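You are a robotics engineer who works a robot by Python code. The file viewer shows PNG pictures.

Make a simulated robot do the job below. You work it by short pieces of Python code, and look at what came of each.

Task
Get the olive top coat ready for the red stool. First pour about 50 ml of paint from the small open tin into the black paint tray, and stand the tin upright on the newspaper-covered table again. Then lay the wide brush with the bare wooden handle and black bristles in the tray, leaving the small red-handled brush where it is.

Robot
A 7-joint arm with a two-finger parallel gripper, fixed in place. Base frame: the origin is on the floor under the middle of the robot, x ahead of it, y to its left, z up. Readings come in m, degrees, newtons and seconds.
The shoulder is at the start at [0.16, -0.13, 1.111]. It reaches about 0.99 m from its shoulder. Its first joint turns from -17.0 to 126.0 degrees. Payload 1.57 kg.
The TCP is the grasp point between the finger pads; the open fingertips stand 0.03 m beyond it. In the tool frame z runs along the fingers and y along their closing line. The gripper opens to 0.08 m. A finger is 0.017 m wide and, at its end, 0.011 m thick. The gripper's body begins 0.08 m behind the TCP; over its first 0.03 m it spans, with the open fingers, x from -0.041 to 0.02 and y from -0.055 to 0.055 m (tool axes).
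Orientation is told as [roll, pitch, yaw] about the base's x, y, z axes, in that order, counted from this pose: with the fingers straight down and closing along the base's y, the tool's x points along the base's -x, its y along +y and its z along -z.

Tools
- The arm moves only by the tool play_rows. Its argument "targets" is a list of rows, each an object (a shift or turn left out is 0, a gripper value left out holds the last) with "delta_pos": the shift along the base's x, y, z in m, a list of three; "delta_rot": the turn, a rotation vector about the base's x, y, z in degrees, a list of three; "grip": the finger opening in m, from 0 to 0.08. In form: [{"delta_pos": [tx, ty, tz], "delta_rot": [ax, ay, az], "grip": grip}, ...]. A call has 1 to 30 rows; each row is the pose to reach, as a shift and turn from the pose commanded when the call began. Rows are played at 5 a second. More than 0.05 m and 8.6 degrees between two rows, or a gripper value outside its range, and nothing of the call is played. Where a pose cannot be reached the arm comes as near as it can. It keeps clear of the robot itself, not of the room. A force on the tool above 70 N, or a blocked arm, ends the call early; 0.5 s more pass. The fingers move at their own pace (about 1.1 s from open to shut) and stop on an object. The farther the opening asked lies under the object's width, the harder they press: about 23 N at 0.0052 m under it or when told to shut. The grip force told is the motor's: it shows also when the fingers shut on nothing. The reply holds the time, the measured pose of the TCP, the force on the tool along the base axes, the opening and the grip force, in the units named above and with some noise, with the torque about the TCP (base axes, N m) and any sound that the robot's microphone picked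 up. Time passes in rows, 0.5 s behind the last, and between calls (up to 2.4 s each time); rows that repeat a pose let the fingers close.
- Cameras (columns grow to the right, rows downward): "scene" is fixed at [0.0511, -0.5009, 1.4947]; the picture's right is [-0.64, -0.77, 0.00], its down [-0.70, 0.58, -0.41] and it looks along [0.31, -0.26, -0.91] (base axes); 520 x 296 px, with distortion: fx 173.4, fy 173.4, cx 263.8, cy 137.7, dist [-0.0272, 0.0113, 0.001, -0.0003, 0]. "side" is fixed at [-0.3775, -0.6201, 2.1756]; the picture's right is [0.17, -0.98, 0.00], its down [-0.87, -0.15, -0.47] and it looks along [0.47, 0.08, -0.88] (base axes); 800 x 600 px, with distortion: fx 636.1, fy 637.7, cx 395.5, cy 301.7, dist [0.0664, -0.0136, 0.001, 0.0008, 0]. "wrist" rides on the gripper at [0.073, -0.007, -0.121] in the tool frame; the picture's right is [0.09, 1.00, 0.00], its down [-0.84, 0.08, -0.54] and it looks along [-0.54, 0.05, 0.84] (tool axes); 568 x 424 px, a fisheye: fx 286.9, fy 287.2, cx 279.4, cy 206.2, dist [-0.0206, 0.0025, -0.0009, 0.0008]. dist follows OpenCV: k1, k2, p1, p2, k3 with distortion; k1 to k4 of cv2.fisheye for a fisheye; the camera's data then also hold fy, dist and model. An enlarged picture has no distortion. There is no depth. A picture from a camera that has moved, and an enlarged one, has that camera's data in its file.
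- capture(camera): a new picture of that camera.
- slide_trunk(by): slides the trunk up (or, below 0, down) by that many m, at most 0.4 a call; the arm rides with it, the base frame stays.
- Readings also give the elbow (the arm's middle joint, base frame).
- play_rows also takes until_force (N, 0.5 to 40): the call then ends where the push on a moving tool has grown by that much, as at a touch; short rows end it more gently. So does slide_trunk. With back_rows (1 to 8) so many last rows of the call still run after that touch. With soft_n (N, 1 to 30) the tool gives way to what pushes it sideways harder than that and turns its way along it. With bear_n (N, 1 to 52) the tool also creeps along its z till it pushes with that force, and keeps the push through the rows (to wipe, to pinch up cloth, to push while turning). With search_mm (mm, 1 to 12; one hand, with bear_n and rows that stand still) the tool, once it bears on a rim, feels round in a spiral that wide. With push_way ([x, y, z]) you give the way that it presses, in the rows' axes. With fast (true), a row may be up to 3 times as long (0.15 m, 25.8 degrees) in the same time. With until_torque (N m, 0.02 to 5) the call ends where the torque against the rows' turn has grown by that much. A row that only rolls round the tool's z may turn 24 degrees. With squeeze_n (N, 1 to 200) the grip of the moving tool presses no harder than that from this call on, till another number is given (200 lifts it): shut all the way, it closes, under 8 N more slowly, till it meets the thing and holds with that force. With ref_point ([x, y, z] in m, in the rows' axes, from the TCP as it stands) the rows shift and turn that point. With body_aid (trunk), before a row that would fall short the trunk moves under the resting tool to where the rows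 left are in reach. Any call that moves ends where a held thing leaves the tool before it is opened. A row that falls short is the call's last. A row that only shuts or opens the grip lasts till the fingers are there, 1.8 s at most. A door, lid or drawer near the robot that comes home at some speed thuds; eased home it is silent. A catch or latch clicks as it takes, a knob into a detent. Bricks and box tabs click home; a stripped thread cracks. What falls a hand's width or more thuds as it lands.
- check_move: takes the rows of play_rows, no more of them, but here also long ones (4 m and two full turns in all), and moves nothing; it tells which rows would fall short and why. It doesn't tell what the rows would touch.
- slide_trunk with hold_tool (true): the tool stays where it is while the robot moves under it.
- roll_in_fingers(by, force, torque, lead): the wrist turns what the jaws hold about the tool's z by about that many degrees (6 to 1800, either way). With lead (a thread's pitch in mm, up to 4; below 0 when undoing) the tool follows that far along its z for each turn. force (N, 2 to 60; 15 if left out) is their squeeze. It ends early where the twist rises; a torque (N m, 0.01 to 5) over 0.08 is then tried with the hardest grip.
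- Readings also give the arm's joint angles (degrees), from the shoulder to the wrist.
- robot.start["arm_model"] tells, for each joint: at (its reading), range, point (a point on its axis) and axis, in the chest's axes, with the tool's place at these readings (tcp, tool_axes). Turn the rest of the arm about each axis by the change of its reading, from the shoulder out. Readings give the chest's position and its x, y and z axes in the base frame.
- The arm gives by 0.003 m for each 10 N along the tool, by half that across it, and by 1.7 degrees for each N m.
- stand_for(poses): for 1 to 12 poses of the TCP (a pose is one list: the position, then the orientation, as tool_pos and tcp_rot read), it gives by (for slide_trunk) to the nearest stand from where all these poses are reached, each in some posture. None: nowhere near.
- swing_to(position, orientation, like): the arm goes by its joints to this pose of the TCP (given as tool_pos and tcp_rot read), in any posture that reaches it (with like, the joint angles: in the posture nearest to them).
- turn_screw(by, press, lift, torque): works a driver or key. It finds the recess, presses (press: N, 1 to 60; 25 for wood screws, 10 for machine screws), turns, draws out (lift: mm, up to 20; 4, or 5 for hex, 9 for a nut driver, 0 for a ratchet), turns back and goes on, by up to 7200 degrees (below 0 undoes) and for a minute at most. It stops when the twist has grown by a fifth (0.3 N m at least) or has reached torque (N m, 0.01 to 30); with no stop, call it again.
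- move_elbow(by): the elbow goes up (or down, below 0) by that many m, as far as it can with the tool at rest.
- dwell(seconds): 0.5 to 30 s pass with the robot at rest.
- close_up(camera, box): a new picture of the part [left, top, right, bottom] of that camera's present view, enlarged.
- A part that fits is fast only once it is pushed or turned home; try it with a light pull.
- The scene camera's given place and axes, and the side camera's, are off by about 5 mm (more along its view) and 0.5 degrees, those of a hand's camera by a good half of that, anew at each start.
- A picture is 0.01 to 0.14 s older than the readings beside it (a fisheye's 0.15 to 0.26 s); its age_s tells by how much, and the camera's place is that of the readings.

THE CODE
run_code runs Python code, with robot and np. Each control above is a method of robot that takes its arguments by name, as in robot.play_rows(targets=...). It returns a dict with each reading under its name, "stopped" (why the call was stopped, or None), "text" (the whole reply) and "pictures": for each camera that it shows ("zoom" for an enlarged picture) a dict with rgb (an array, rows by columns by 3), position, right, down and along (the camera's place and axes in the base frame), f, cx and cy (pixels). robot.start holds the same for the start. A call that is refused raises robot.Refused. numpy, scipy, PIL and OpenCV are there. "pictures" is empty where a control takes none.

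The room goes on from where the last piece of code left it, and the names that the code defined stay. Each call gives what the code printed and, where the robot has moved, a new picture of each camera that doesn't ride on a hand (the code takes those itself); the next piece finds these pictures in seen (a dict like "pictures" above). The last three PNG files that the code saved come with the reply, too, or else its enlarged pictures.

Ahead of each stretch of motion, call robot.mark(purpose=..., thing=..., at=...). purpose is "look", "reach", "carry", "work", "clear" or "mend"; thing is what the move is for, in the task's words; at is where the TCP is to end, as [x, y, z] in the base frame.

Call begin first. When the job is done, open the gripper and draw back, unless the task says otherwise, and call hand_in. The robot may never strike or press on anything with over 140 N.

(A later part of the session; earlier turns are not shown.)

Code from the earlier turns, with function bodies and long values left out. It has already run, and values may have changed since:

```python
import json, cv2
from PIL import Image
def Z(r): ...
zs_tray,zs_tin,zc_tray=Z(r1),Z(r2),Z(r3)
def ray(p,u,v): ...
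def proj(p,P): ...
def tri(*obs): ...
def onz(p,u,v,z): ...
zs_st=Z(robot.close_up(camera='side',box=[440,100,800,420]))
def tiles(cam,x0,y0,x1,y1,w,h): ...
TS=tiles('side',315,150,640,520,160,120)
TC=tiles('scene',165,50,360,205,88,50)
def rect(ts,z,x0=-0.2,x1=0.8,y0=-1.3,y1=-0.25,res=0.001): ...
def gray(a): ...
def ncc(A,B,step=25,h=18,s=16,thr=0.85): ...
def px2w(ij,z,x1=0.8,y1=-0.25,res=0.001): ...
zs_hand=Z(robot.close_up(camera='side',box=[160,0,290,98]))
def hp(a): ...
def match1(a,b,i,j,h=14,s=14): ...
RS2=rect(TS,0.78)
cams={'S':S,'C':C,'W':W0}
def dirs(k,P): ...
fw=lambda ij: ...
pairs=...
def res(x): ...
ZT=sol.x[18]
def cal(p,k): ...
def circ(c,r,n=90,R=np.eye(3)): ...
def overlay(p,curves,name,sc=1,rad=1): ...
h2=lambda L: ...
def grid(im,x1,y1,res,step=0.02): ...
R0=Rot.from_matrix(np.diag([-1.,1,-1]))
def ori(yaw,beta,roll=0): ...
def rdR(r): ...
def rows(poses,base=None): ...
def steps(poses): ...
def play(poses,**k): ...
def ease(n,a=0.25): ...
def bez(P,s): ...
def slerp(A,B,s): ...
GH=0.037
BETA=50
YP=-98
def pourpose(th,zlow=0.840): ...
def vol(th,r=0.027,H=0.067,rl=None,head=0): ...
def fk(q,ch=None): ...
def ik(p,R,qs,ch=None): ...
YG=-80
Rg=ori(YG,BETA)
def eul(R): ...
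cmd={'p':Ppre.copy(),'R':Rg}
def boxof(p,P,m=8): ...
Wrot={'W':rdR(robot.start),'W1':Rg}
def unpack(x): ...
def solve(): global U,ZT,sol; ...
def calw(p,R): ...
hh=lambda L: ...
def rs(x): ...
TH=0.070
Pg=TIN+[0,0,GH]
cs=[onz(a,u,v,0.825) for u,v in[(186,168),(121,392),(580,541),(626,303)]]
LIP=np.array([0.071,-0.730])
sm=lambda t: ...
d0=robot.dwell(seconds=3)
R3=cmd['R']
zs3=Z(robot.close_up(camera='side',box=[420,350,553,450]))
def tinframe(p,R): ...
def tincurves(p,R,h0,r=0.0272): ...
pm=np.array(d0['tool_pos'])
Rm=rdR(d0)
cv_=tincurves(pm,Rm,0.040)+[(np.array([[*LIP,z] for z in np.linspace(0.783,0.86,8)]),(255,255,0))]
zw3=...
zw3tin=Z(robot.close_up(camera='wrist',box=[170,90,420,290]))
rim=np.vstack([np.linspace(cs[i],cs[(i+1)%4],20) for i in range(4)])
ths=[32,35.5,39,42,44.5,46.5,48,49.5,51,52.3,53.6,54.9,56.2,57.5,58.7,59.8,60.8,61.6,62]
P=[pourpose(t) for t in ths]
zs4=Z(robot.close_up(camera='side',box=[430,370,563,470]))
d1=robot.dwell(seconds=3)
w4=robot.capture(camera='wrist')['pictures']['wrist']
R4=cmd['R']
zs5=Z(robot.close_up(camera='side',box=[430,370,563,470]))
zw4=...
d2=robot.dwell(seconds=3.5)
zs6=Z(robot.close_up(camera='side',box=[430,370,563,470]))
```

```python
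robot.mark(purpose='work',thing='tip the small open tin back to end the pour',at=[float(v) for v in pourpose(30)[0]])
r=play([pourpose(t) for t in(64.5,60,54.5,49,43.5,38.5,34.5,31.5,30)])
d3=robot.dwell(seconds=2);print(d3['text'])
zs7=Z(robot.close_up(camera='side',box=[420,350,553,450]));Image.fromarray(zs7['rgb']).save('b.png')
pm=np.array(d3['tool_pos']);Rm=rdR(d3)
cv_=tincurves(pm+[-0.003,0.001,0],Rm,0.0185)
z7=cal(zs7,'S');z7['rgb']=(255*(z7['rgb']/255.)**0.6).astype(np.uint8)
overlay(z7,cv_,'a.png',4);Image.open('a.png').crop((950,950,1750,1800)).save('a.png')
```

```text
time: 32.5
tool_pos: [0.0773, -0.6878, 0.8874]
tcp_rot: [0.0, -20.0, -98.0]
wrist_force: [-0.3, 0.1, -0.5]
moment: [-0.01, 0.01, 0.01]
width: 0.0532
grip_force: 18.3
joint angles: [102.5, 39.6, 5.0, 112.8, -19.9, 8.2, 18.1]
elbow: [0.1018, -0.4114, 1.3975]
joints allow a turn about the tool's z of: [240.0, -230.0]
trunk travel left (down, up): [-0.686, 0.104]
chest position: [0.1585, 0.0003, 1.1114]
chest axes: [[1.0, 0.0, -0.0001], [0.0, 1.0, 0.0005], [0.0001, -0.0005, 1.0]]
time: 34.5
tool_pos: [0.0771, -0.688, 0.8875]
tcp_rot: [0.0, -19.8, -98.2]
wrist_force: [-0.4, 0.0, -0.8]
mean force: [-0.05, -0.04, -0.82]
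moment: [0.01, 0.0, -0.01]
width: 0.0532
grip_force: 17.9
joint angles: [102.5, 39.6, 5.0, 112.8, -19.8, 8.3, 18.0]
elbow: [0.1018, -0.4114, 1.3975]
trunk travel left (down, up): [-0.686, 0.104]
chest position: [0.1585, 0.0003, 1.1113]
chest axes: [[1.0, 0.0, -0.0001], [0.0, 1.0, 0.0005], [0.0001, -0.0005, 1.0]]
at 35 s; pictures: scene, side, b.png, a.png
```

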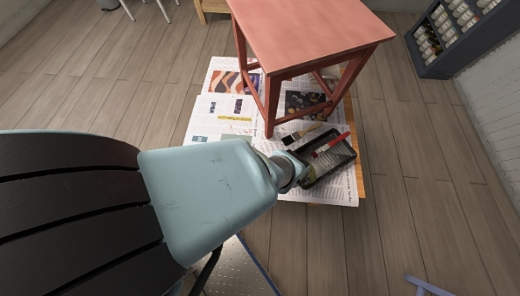

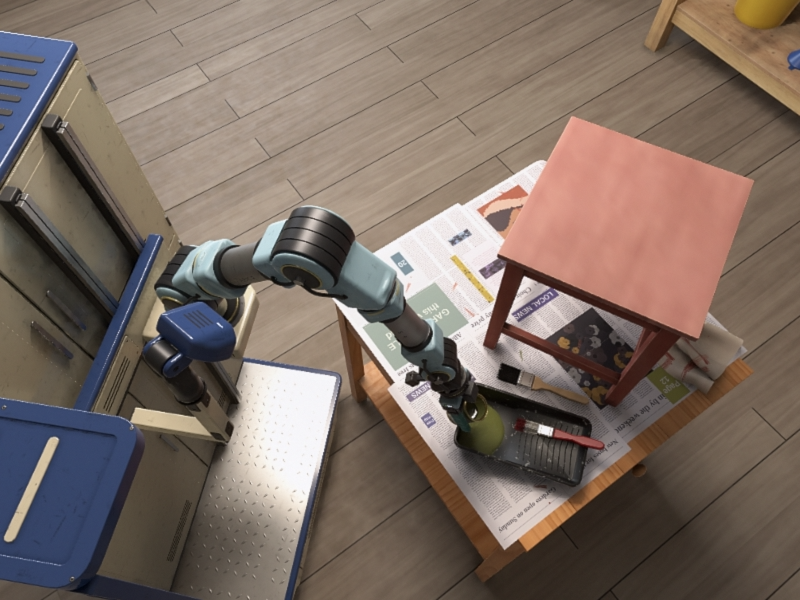

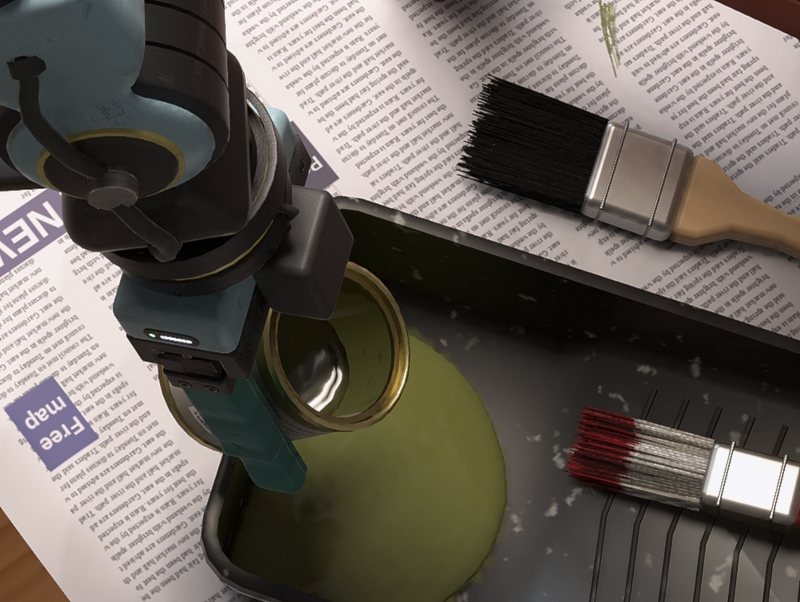

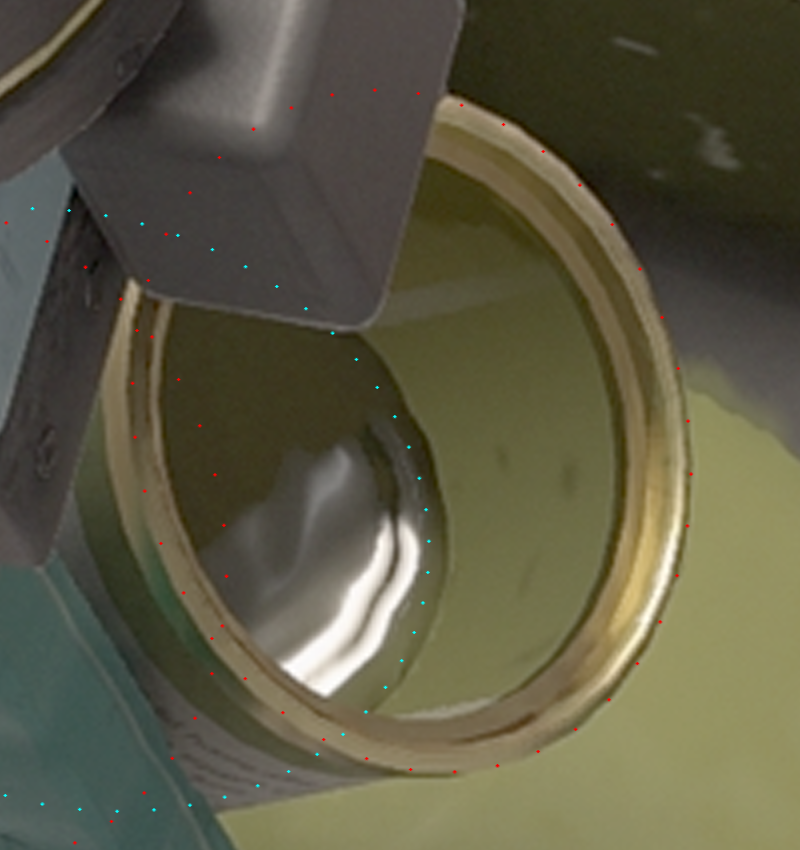

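```python
ims=[]
for z,d,hs in((zs3,d0,(0.036,0.040,0.044)),(zs7,d3,(0.017,0.021,0.025))):
    pm=np.array(d['tool_pos'])+[-0.003,0.001,0];Rm=rdR(d)
    zz=cal(z,'S');zz['rgb']=(255*(zz['rgb']/255.)**0.6).astype(np.uint8)
    cv_=[tincurves(pm,Rm,hs[0])[0]]+[(tincurves(pm,Rm,h)[2][0][::2],c) for h,c in zip(hs,[(0,0,255),(0,255,255),(255,0,255)])]
    overlay(zz,cv_,'t.png',4);ims.append(np.array(Image.open('t.png').crop((1050,1000,1700,1780))))
import os;os.remove('t.png')
Image.fromarray(np.hstack(ims)).save('a.png')
zs8=Z(robot.close_up(camera='side',box=[455,392,502,430]));Image.fromarray(zs8['rgb']).save('b.png')
```

```text
at 35 s; pictures: a.png, b.png
```

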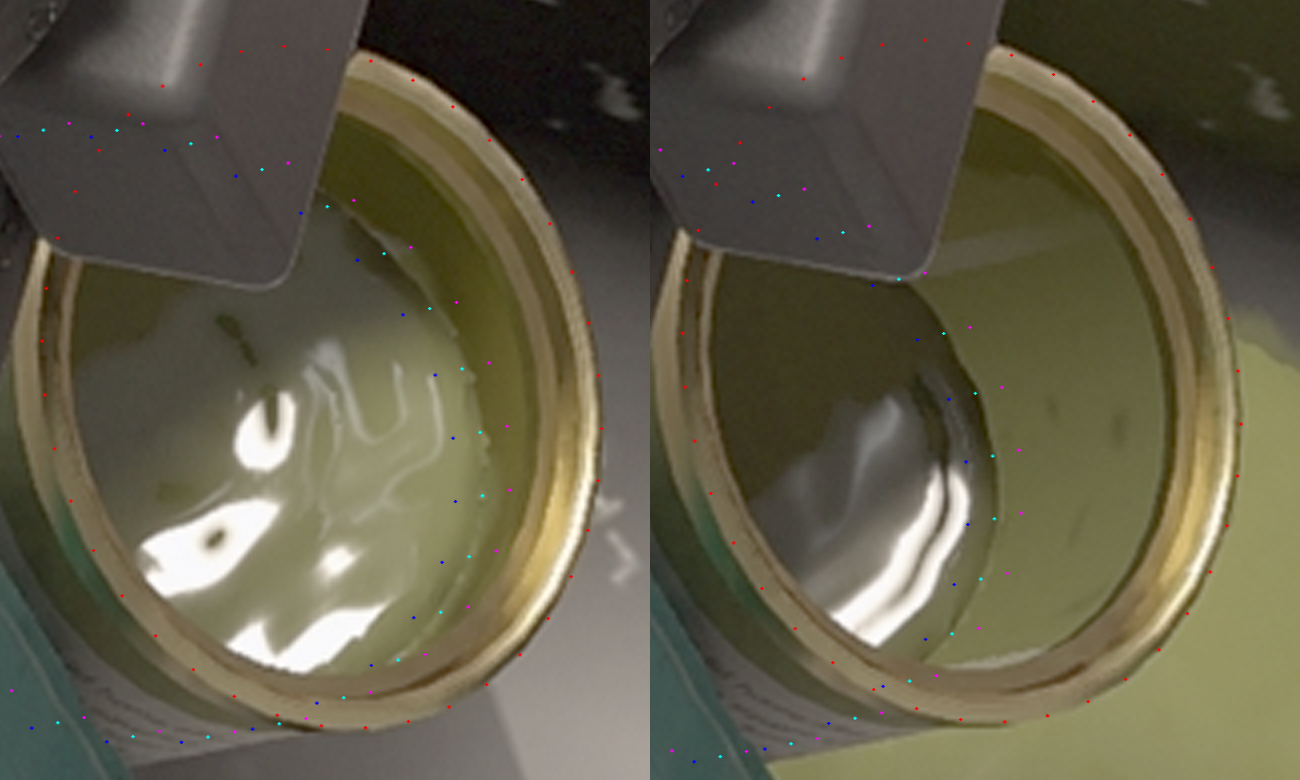

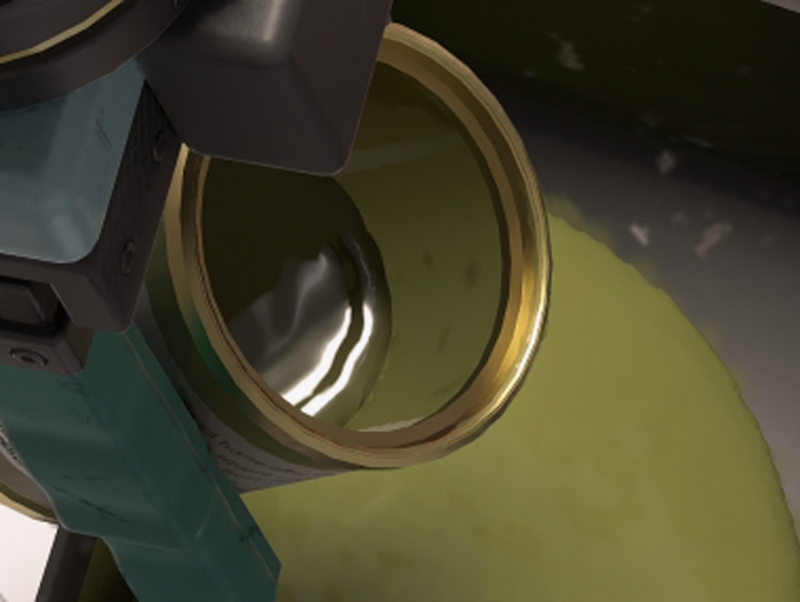

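```python
robot.mark(purpose='work',thing='pour paint from the small open tin into the black paint tray',at=[float(v) for v in pourpose(70)[0]])
r=play([pourpose(t) for t in(32.5,37.5,43.5,49.5,55,59.5,63,65.7,67.6,69,69.9)])
d4=robot.dwell(seconds=3.5);print(d4['mean force'])
r=play([pourpose(t) for t in(67,62,56,50,44,39,34.5,31.5,30)])
```

```text
time: 37.0
tool_pos: [0.0761, -0.6897, 0.8803]
tcp_rot: [0.3, 19.9, -98.1]
wrist_force: [0.9, 0.0, -0.9]
moment: [0.01, -0.01, -0.03]
width: 0.0532
grip_force: 18.3
joint angles: [107.9, 56.6, 16.0, 77.4, -13.5, 68.0, 8.9]
elbow: [0.0621, -0.4748, 1.3018]
joints allow a turn about the tool's z of: [210.0, -190.0]
trunk travel left (down, up): [-0.686, 0.104]
chest position: [0.1585, 0.0001, 1.1118]
chest axes: [[1.0, 0.0, -0.0001], [0.0, 1.0, 0.0007], [0.0001, -0.0007, 1.0]]
[0.06, 0.15, -0.85]
time: 42.6
tool_pos: [0.078, -0.689, 0.8881]
tcp_rot: [0.1, -19.8, -98.2]
wrist_force: [0.2, 0.7, -1.8]
moment: [0.03, 0.01, -0.01]
width: 0.0532
grip_force: 17.5
joint angles: [102.7, 39.8, 5.4, 112.6, -21.1, 8.5, 19.3]
elbow: [0.1004, -0.4112, 1.3941]
joints allow a turn about the tool's z of: [240.0, -230.0]
trunk travel left (down, up): [-0.686, 0.104]
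chest position: [0.1585, 0.0003, 1.1118]
chest axes: [[1.0, -0.0001, -0.0001], [0.0001, 1.0, 0.0005], [0.0001, -0.0005, 1.0]]
at 43 s; pictures: scene, side
```

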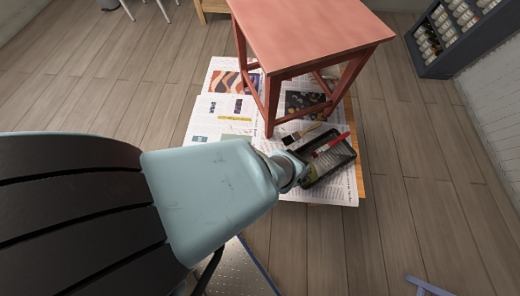

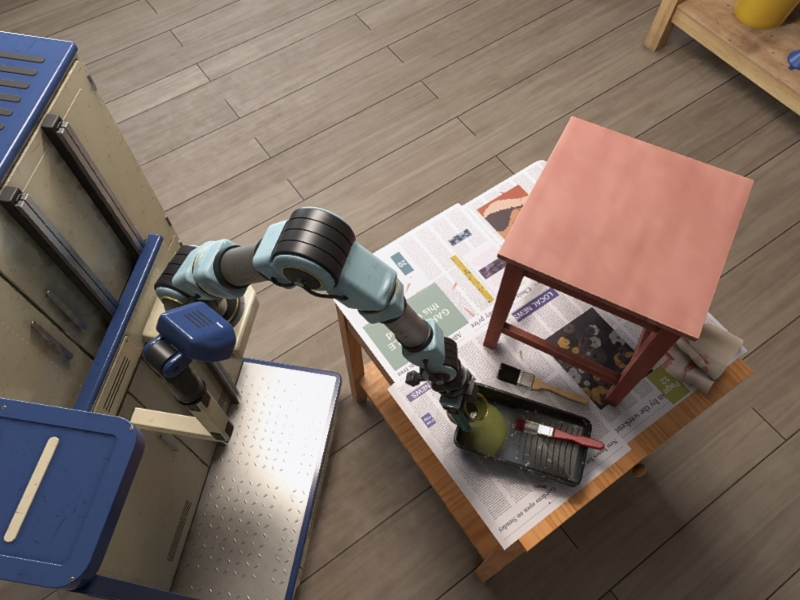

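```python
zs9=Z(robot.close_up(camera='side',box=[420,350,553,450]));Image.fromarray(zs9['rgb']).save('b.png')
pm=np.array(r['tool_pos'])+[-0.003,0.001,0];Rm=rdR(r)
zz=cal(zs9,'S');zz['rgb']=(255*(zz['rgb']/255.)**0.6).astype(np.uint8);hs=(0.017,0.021,0.025)
cv_=[tincurves(pm,Rm,hs[0])[0]]+[(tincurves(pm,Rm,h)[2][0][::2],c) for h,c in zip(hs,[(0,0,255),(0,255,255),(255,0,255)])]
overlay(zz,cv_,'a.png',4);Image.open('a.png').crop((1050,1000,1700,1780)).save('a.png')
```

```text
at 44 s; pictures: b.png, a.png
```

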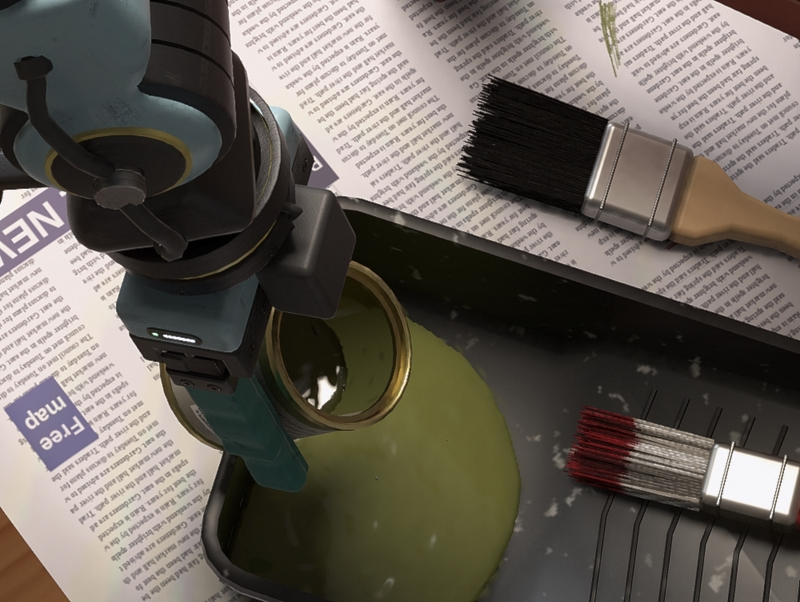

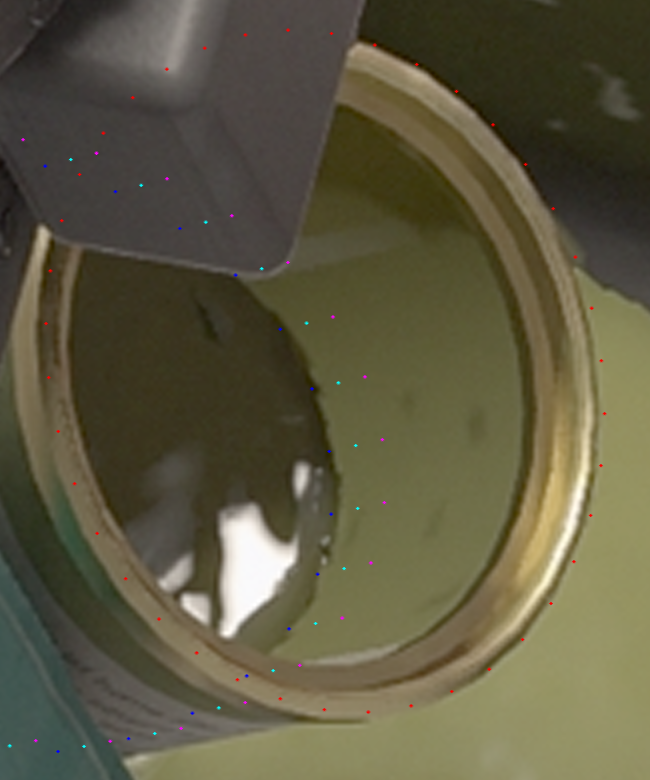

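```python
Pb=Pg+[-0.008,-0.008,0]
s=ease(26,0.3);pts=bez([cmd['p'],[0.13,-0.64,0.889],[0.33,-0.56,0.88],Pb+[0,0,0.11],Pb+[0,0,0.006]],s)
back=[(p,ori(YP+(YG-YP)*sm((t-0.12)/0.8),BETA-30*(1-sm((i+1)/9)))) for i,(p,t) in enumerate(zip(pts,s))]
print(steps(back));ck=robot.check_move(targets=rows(back))['text'];print(ck)
assert 'every row' in ck
robot.mark(purpose='carry',thing='small open tin',at=[float(v) for v in Pb])
r=play(back)
r=play([(Pb+[0,0,dz],Rg) for dz in(0.004,0.0025,0.001,0,-0.001,-0.002)],until_force=2.5)
w5=robot.capture(camera='wrist')['pictures']['wrist'];Image.fromarray(w5['rgb']).save('a.png')
```

```text
(np.float64(0.0264), np.float64(4.98))
every row is in reach
time: 52.3
tool_pos: [0.4804, -0.4982, 0.8231]
tcp_rot: [-0.3, -50.1, -79.9]
wrist_force: [-0.4, -0.2, 0.0]
moment: [0.01, -0.01, -0.01]
width: 0.0532
grip_force: 17.9
joint angles: [26.2, 52.6, -8.6, 132.7, 41.2, -48.8, 10.8]
elbow: [0.4668, -0.2853, 1.327]
joints allow a turn about the tool's z of: [250.0, -260.0]
trunk travel left (down, up): [-0.686, 0.104]
chest position: [0.159, 0.0007, 1.111]
chest axes: [[1.0, 0.0, -0.0006], [0.0, 1.0, 0.0002], [0.0006, -0.0002, 1.0]]
time: 53.9
tool_pos: [0.4795, -0.4967, 0.8165]
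tcp_rot: [-0.4, -50.0, -79.7]
wrist_force: [-0.7, 0.3, 0.4]
moment: [-0.01, 0.01, 0.01]
width: 0.0532
grip_force: 18.1
joint angles: [26.4, 53.5, -8.4, 132.4, 40.9, -49.3, 11.3]
elbow: [0.4722, -0.2838, 1.317]
joints allow a turn about the tool's z of: [250.0, -260.0]
trunk travel left (down, up): [-0.686, 0.104]
chest position: [0.159, 0.0007, 1.111]
chest axes: [[1.0, 0.0, -0.0005], [0.0, 1.0, 0.0002], [0.0005, -0.0002, 1.0]]
stopped in row 6: the force on the tool changed by as much as was asked; the commanded pose now lies on the row's line, as far along as the tool got
at 54 s; pictures: scene, side, a.png
```

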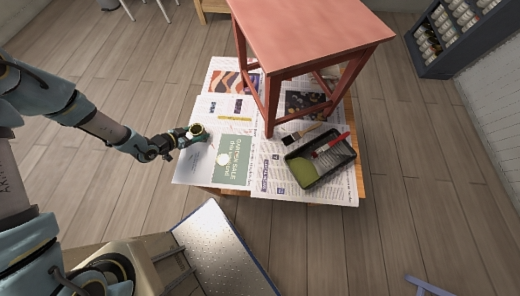

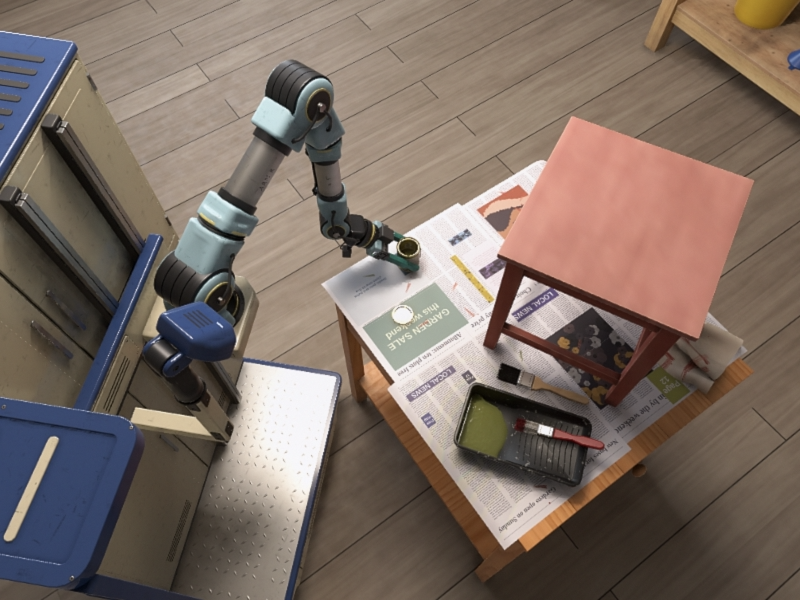

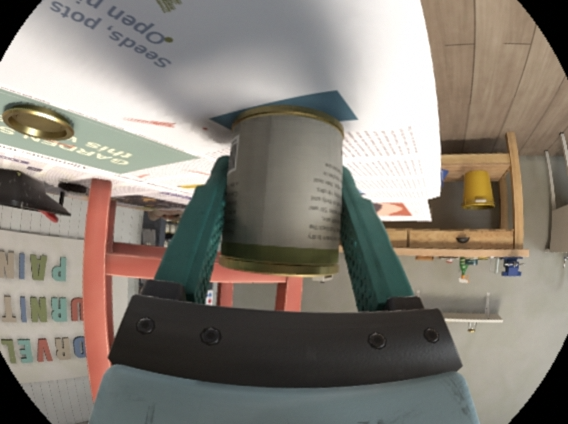

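```python
rb=r
for key,zz,Rr in(('W3',zw3+[zw3tin],R3),('W4',zw4,R4)):
    RWk=rect(zz,0.78);Mk=ncc(RS2,RWk,step=14,h=12,s=12,thr=0.7)
    H,inl=cv2.findHomography(Mk[:,:2],Mk[:,2:4],cv2.RANSAC,0.8);Mk=Mk[inl.ravel()>0];print(key,len(Mk))
    cams[key]=zz[0];Wrot[key]=Rr
    pairs.append(('S',dirs('S',px2w(Mk[:,:2],.78)),key,dirs(key,px2w(Mk[:,2:4],.78)),'t',0.001))
solve()
TSc=[cal(p,'S') for p in TS];TCc=[cal(p,'C') for p in TC]
Image.fromarray(np.vstack([grid(rect(T,0.787,0.12,0.36,-1.06,-0.68,0.00035),0.36,-0.68,0.00035) for T in(TSc,TCc)])).save('a.png')
overlay(zw4[0],[],'b.png',2)
zsb=Z(robot.close_up(camera='side',box=[478,310,611,410]));overlay(zsb,[],'c.png',1.5)
```

```text
W3 124
W4 90
zt 0.7802521755951382 0.0005787151828276357 rms 0.3416419201843137
S [ 0.003   0.0038 -0.0002] [ 0.07  0.13 -0.15]
C [ 0.0034 -0.0007 -0.0049] [-0.21  0.37 -0.21]
W [-0.0005 -0.0019 -0.0005] [ 0.05 -0.01 -0.09]
W1 [-0.0006 -0.0005 -0.0005] [ 0.34 -0.51  0.29]
W3 [-0.0018  0.0002 -0.0005] [-0.14  0.02 -0.03]
W4 [-0.002   0.0006 -0.0013] [ 0.01 -0.03 -0.11]
at 54 s; pictures: a.png, b.png, c.png
```

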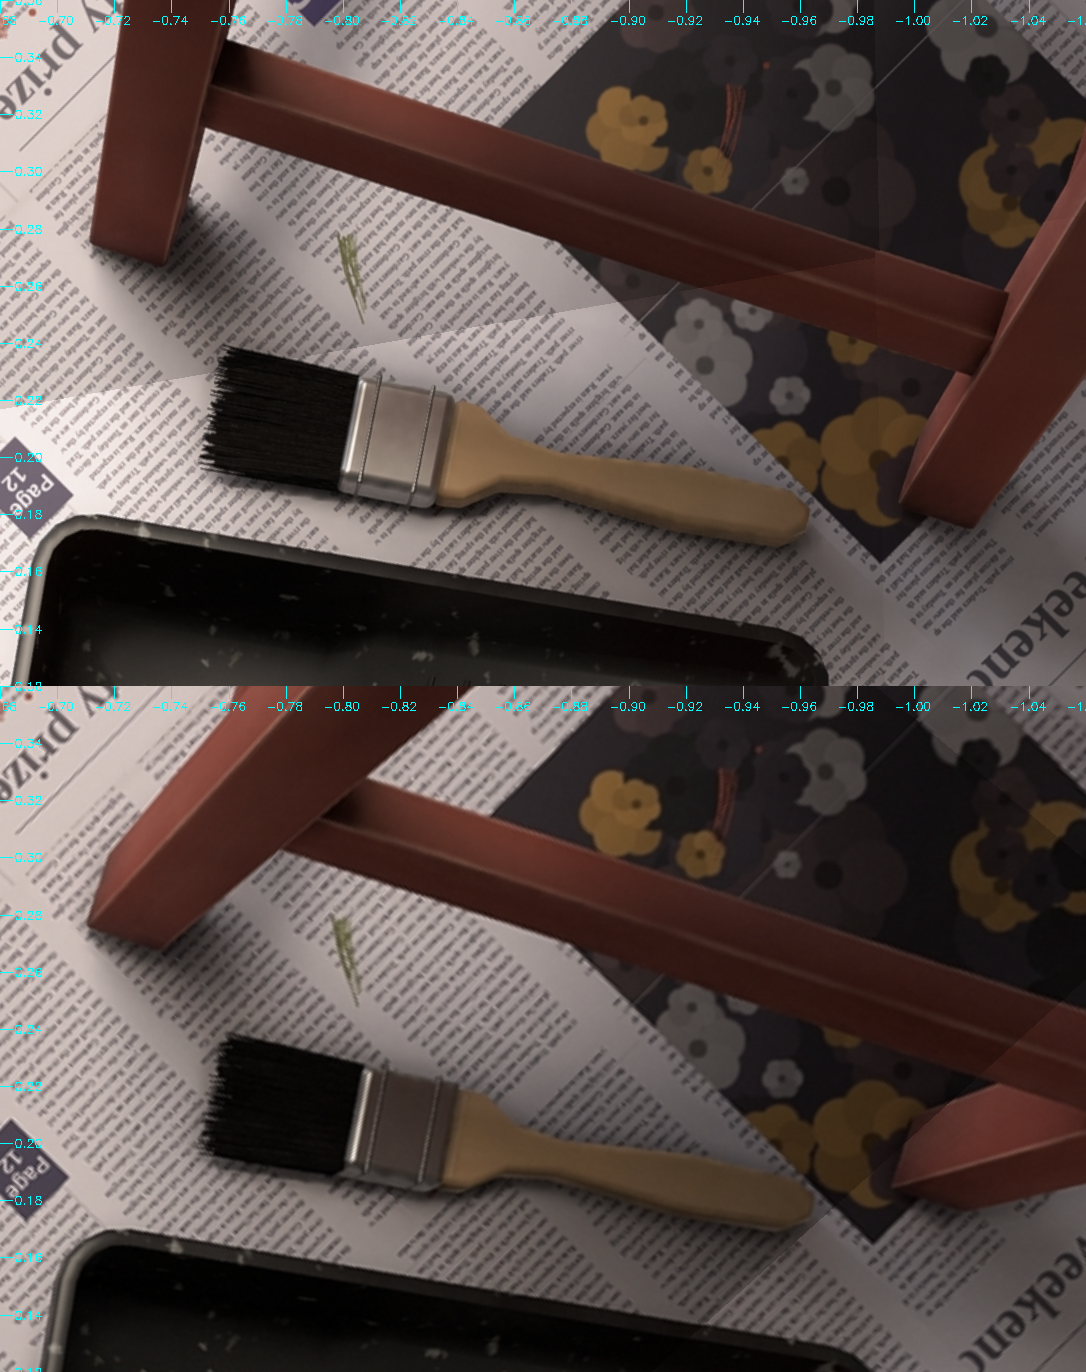

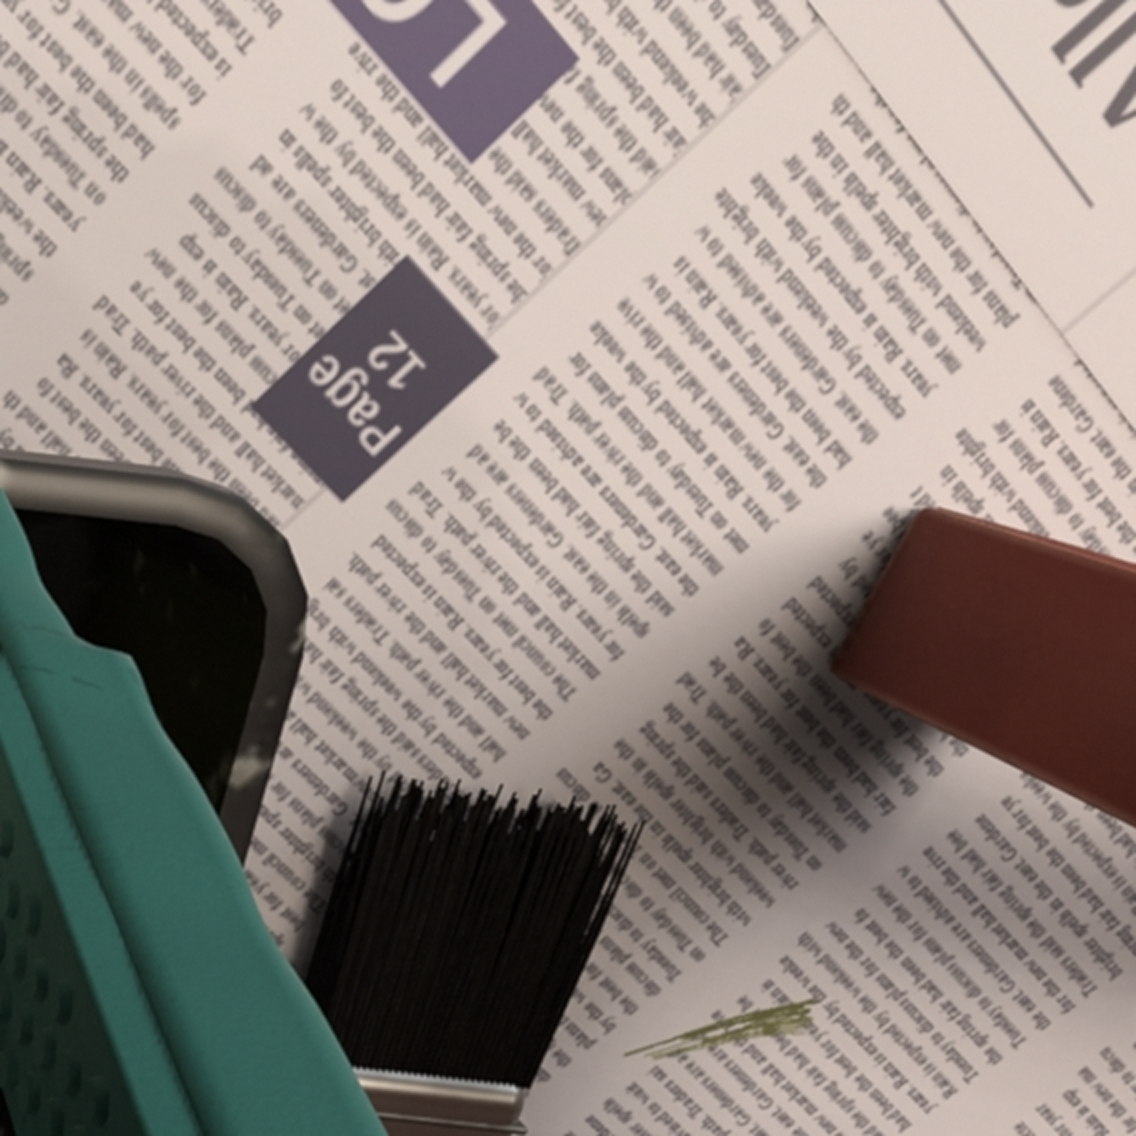

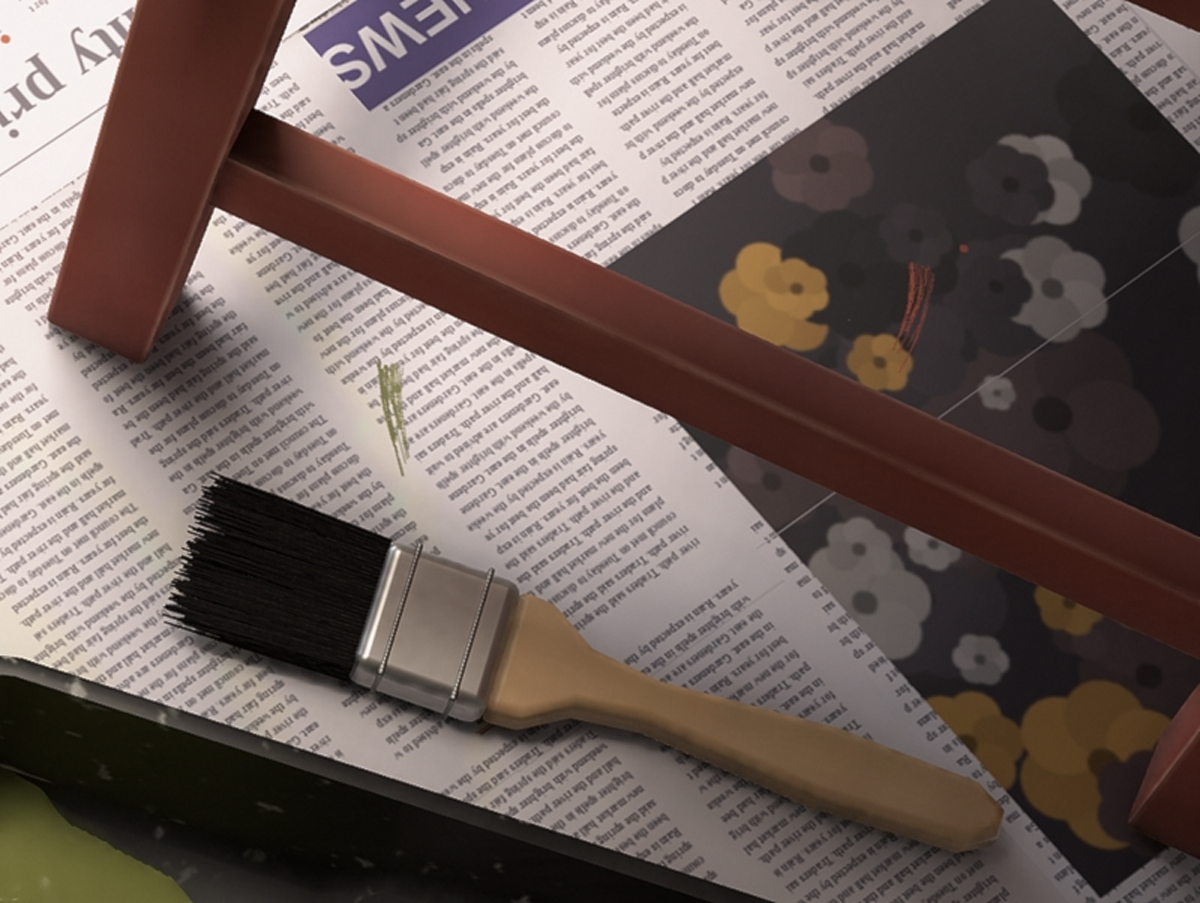

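```python
sb=cal(zsb,'S');w3c=cal(zw3[2],'W3')
px=lambda u,v,k:((u+.5)/k-.5,(v+.5)/k-.5)
def linepts(pa,a1,a2,pb,bs):
    o,d1=ray(pa,*a1);_,d2=ray(pa,*a2);n=np.cross(d1,d2);out=[]
    for b in bs:
        o2,d=ray(pb,*b);out.append(o2+d*((o-o2)@n)/(d@n))
    return np.array(out)
lo=linepts(sb,px(216,207,1.5),px(1199,656,1.5),w3c,[px(828,620,2),px(243,885,2)])
hi=linepts(sb,px(232,156,1.5),px(1199,598,1.5),w3c,[px(938,768,2),px(380,960,2)])
F1=onz(sb,*px(49,319,1.5),ZT);F2=onz(sb,*px(1129,820,1.5),ZT);print(F1,F2)
us=(F2-F1)/np.linalg.norm(F2-F1);ns=np.array([us[1],-us[0],0]);print(us,ns)
sc_=lambda P:np.stack([(np.atleast_2d(P)-F1)@us,(np.atleast_2d(P)-F1)@ns,np.atleast_2d(P)[:,2]],1)
print('rung lo',sc_(lo),'hi',sc_(hi))
print('leg edge',sc_(linepts(sb,px(49,319,1.5),px(140,0,1.5),w3c,[px(690,138,2),px(1135,610,2)])))
stc=cal(zs_st,'S');print('top',sc_([onz(stc,u,v,1.203) for u,v in[(243,290),(614,447)]]))
print('ferrule top corners',tri((sb,*px(364,662,1.5)),(w3c,*px(128,467,2))),tri((sb,*px(397,546,1.5)),(w3c,*px(246,479,2))))
def boxpts(x,y,z,n=7):
    g=np.array(np.meshgrid(np.linspace(*x,n),np.linspace(*y,n),np.linspace(*z,n))).reshape(3,-1).T
    e=sum(np.isclose(g[:,k],l[0])|np.isclose(g[:,k],l[1]) for k,l in enumerate((x,y,z)));return g[e>=2]
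def hand(w):
    L=[boxpts((-.02,.02),(-.047,.047),(-.125,-.08),9),boxpts((-.045,-.02),(-.017,.017),(-.125,-.088)),boxpts((.06,.105),(-.024,.01),(-.158,-.112))]
    L+=[circ([0,0,z],0.041,30) for z in(-.125,-.14,-.155,-.18)]
    for sg in(1,-1):
        L+=[boxpts((-.0085,.0085),sorted((sg*w/2,sg*(w/2+.011))),(0,.03)),boxpts((-.01,.01),sorted((sg*w/2,sg*(w/2+.015))),(-.098,0),12)]
    return np.vstack(L)
def armpts(q,ch):
    P,Q,pts=fk(q,ch);w=pts[5];a=(w-pts[4])/np.linalg.norm(w-pts[4])
    q2=np.array(q,float);q2[6]=0.06;ax=fk(q2,ch)[1].apply([0,1,0]);b=np.cross(a,ax)
    L=[circ(w+ax*t,r_,24,np.stack([a,b,ax],1)) for t,r_ in((-.045,.038),(0,.04),(.045,.038))]
    L+=[circ(w-a*t,r_,24,np.stack([b,ax,a],1)) for t,r_ in((.03,.05),(.06,.05),(.09,.047),(.12,.045),(.15,.045),(.18,.045),(.21,.05),(.24,.055),(.28,.06),(.32,.06))]
    return np.vstack(L)
ch=np.array(d2['chest position'])
overlay(cal(zs6,'S'),[(np.array(d2['tool_pos'])+rdR(d2).apply(hand(.054)),(255,0,0)),(armpts(d2['joint angles'],ch),(255,255,0))],'a.png',1.5)
overlay(cal(zs_hand,'S'),[(np.array(robot.start['tool_pos'])+R0.apply(hand(.08)),(255,0,0))],'b.png',1.5)
zh=Z(robot.close_up(camera='side',box=[280,130,440,280]))
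overlay(cal(zh,'S'),[(np.array(rb['tool_pos'])+rdR(rb).apply(hand(.054)),(255,0,0)),(armpts(rb['joint angles'],ch),(255,255,0))],'c.png',1.7)
```

```text
[ 0.2785 -0.7124  0.7803] [ 0.1871 -0.9965  0.7803]
[-0.3062 -0.952   0.    ] [-0.952   0.3062  0.    ]
rung lo [[ 0.0311 -0.0029  0.8751]
 [ 0.1761 -0.0024  0.8761]] hi [[ 0.0319 -0.0043  0.9014]
 [ 0.142  -0.0027  0.9038]]
leg edge [[-0.0002 -0.0013  0.7805]
 [ 0.0002  0.0023  0.8926]]
top [[-0.0151  0.0216  1.203 ]
 [ 0.3418  0.0202  1.203 ]]
ferrule top corners (array([ 0.1923, -0.8009,  0.7913]), [0.0003, 0.0003]) (array([ 0.2251, -0.8066,  0.7915]), [0.0002, 0.0002])
at 54 s; pictures: a.png, b.png, c.png
```

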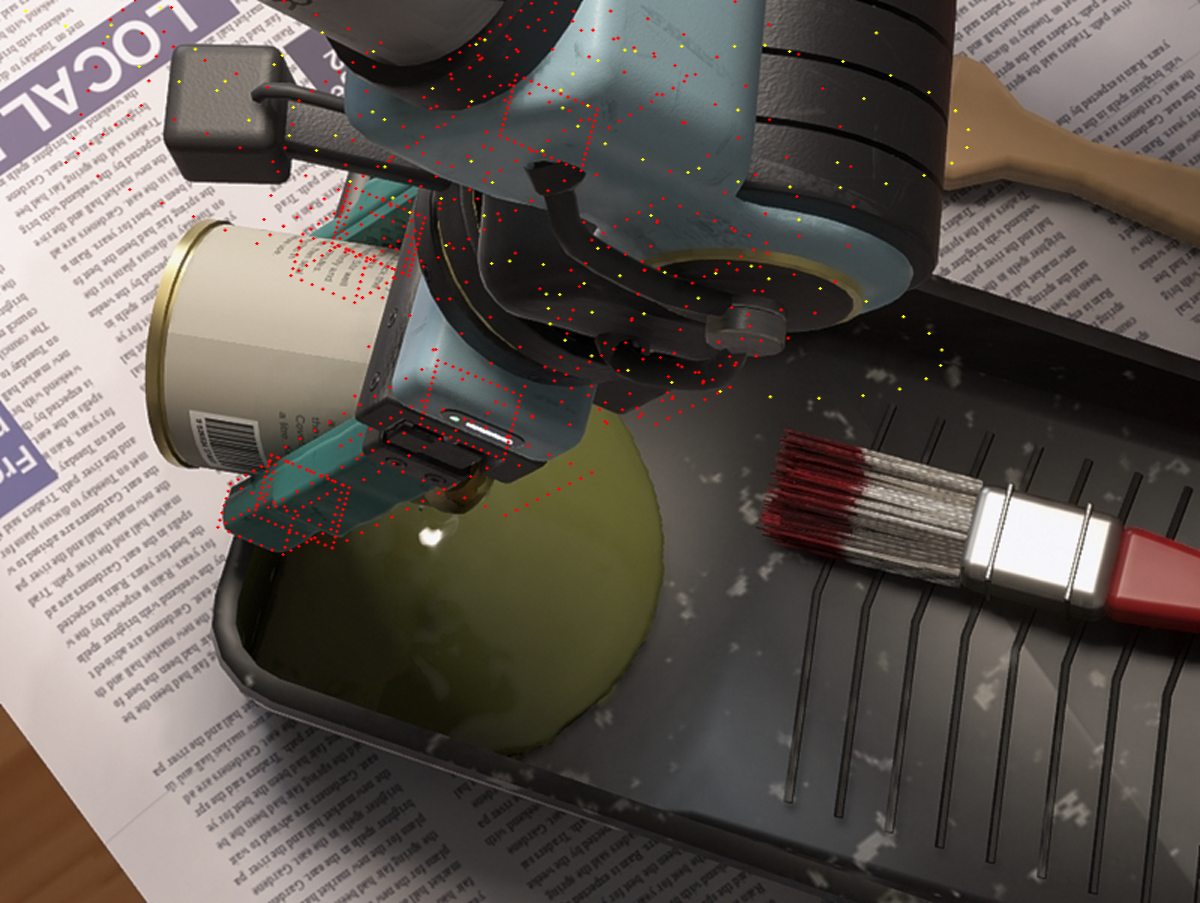

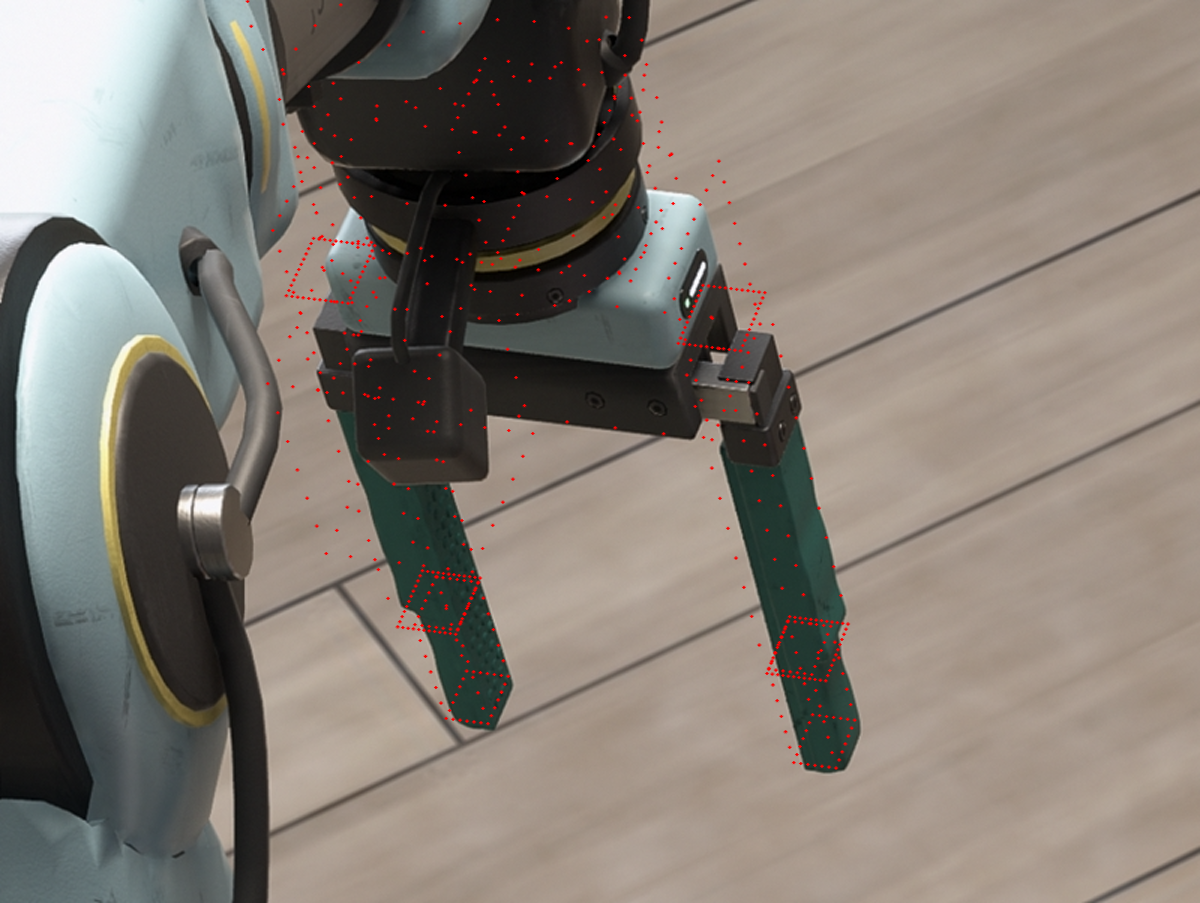

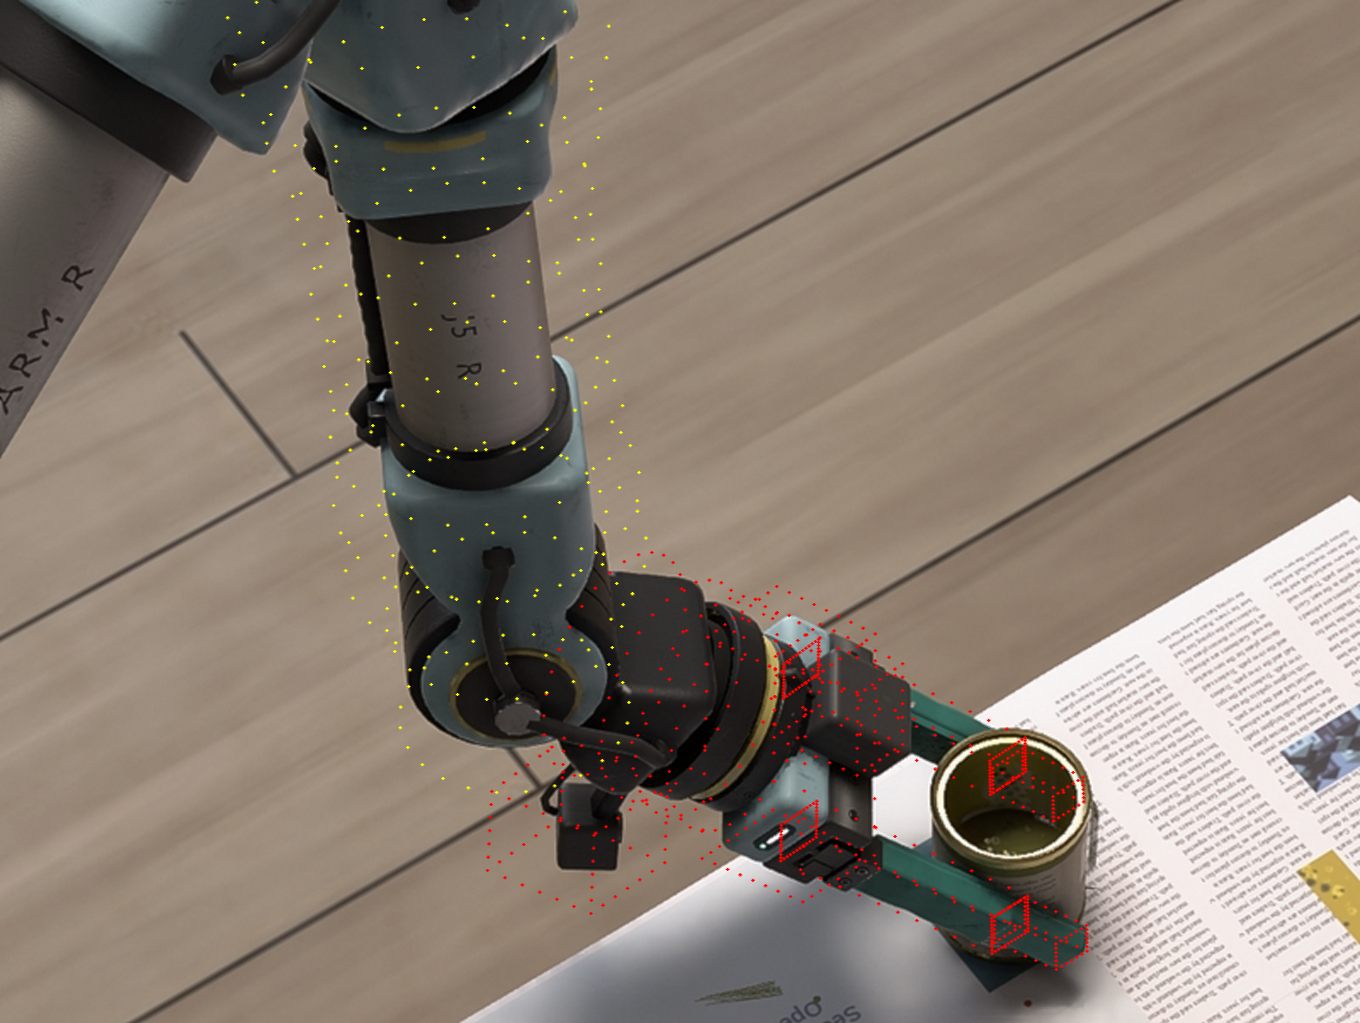

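```python
def hand(w):
    L=[boxpts((-.02,.02),(-.045,.045),(-.122,-.08),9),boxpts((-.043,-.02),(-.016,.016),(-.122,-.088)),boxpts((.062,.098),(-.021,.007),(-.15,-.113))]
    L+=[circ([0,0,z],0.041,30) for z in(-.125,-.14,-.155,-.18)]
    for sg in(1,-1):
        L+=[boxpts((-.0085,.0085),sorted((sg*w/2,sg*(w/2+.011))),(0,.03)),boxpts((-.01,.01),sorted((sg*w/2,sg*(w/2+.015))),(-.098,0),12)]
    return np.vstack(L)
def bdist(P,lo,hi):
    d=np.maximum(np.array(lo)-P,P-np.array(hi));return float((np.linalg.norm(np.maximum(d,0),axis=1)+np.minimum(d.max(1),0)).min())
ST={'leg':((-.002,-.035,.78),(.035,.003,1.19)),'leg2':((.293,-.035,.78),(.33,.003,1.19)),'rung':((0,-.022,.875),(.33,-.003,.904)),'apron':((0,-.33,1.12),(.33,0,1.19)),'top':((-.017,-.35,1.178),(.343,.022,1.206))}
a=cal(zs_tray,'S');cs=np.array([onz(a,u,v,0.825) for u,v in[(186,168),(121,392),(580,541),(626,303)]]);TC0=cs.mean(0)
ut=(cs[2]+cs[3]-cs[0]-cs[1]);ut/=np.linalg.norm(ut);nt=np.array([ut[1],-ut[0],0]);print(TC0,np.degrees(np.arctan2(ut[1],ut[0])))
tc_=lambda P:np.stack([(np.atleast_2d(P)-TC0)@ut,(np.atleast_2d(P)-TC0)@nt,np.atleast_2d(P)[:,2]],1)
print('outer rim',tc_([onz(a,u,v,0.823) for u,v in[(410,219),(146,270),(611,425),(350,482)]]))
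TW={'wallA':((-.14,-.081,.78),(.14,-.070,.826)),'wallB':((-.14,.070,.78),(.14,.081,.826)),'wallN':((-.141,-.08,.78),(-.13,.08,.826)),'wallF':((.13,-.08,.78),(.141,.08,.826))}
def clear(p,R,w,q=None):
    P=p+R.apply(hand(w))
    if q is not None: P=np.vstack([P,armpts(q,ch)])
    d={k:bdist(sc_(P),*v) for k,v in ST.items()};d['tray']=min(bdist(tc_(P),*v) for v in TW.values());d['table']=P[:,2].min()-ZT
    return {k:round(v*1000) for k,v in d.items()}
YB=-100.9;ub=np.array([np.cos(np.radians(YB)),np.sin(np.radians(YB)),0]);BF=np.array([0.2055,-0.818,0.787])
for g in(0.06,):
  for be in(0,15,25):
    for le in(8,11,14,17):
        R=ori(YB,be,le);tip=BF+g*ub;p=tip-R.apply([0,0,0.026]);p[2]+=ZT+.001-(p+R.apply(hand(.016)))[:,2].min()
        q,e=ik(p,R,np.array([95,60,10,90,0,20,0.]),ch);print(g,be,le,p.round(3),clear(p,R,.032,q),q.round(0))
```

```text
[ 0.0688 -0.816   0.825 ] -98.54232663673912
outer rim [[ 0.0018 -0.0825  0.823 ]
 [-0.137  -0.0035  0.823 ]
 [ 0.1363  0.0012  0.823 ]
 [ 0.0041  0.079   0.823 ]]
0.06 0 8 [ 0.191 -0.876  0.814] {'leg': 66, 'leg2': 71, 'rung': 1, 'apron': 47, 'top': 68, 'tray': 15, 'table': 0} [92. 78.  5. 38.  3. 62.  9.]
0.06 0 11 [ 0.189 -0.876  0.814] {'leg': 78, 'leg2': 73, 'rung': 7, 'apron': 56, 'top': 78, 'tray': 13, 'table': -1} [93. 77.  7. 40.  5. 61.  7.]
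0.06 0 14 [ 0.188 -0.876  0.815] {'leg': 84, 'leg2': 74, 'rung': 13, 'apron': 68, 'top': 89, 'tray': 11, 'table': -1} [95. 77.  8. 41.  7. 60.  5.]
0.06 0 17 [ 0.187 -0.875  0.815] {'leg': 91, 'leg2': 77, 'rung': 19, 'apron': 80, 'top': 100, 'tray': 9, 'table': -1} [96. 77. 10. 42.  9. 59.  3.]
0.06 15 8 [ 0.192 -0.87   0.815] {'leg': 46, 'leg2': 102, 'rung': 5, 'apron': 51, 'top': 58, 'tray': 16, 'table': 0} [90. 66.  3. 66.  3. 32. 10.]
0.06 15 11 [ 0.191 -0.869  0.815] {'leg': 58, 'leg2': 103, 'rung': 10, 'apron': 63, 'top': 70, 'tray': 13, 'table': -1} [93. 66.  6. 66.  5. 31.  7.]
0.06 15 14 [ 0.189 -0.869  0.816] {'leg': 65, 'leg2': 104, 'rung': 17, 'apron': 75, 'top': 83, 'tray': 11, 'table': -1} [95. 66.  9. 67.  7. 30.  4.]
0.06 15 17 [ 0.188 -0.869  0.817] {'leg': 71, 'leg2': 104, 'rung': 23, 'apron': 88, 'top': 97, 'tray': 9, 'table': -1} [98. 66. 11. 68.  9. 29.  1.]
0.06 25 8 [ 0.193 -0.866  0.814] {'leg': 33, 'leg2': 104, 'rung': 6, 'apron': 55, 'top': 53, 'tray': 16, 'table': 0} [88. 63.  1. 77.  4. 14. 11.]
0.06 25 11 [ 0.192 -0.865  0.815] {'leg': 43, 'leg2': 104, 'rung': 12, 'apron': 68, 'top': 68, 'tray': 14, 'table': -1} [91. 62.  5. 78.  6. 13.  8.]
0.06 25 14 [ 0.191 -0.865  0.816] {'leg': 52, 'leg2': 104, 'rung': 18, 'apron': 80, 'top': 83, 'tray': 12, 'table': -1} [95. 63.  9. 78.  7. 12.  5.]
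0.06 25 17 [ 0.189 -0.865  0.816] {'leg': 62, 'leg2': 104, 'rung': 23, 'apron': 92, 'top': 99, 'tray': 10, 'table': -1} [99. 63. 13. 79.  7. 12.  2.]
at 54 s; pictures: none, as the robot has not moved
```

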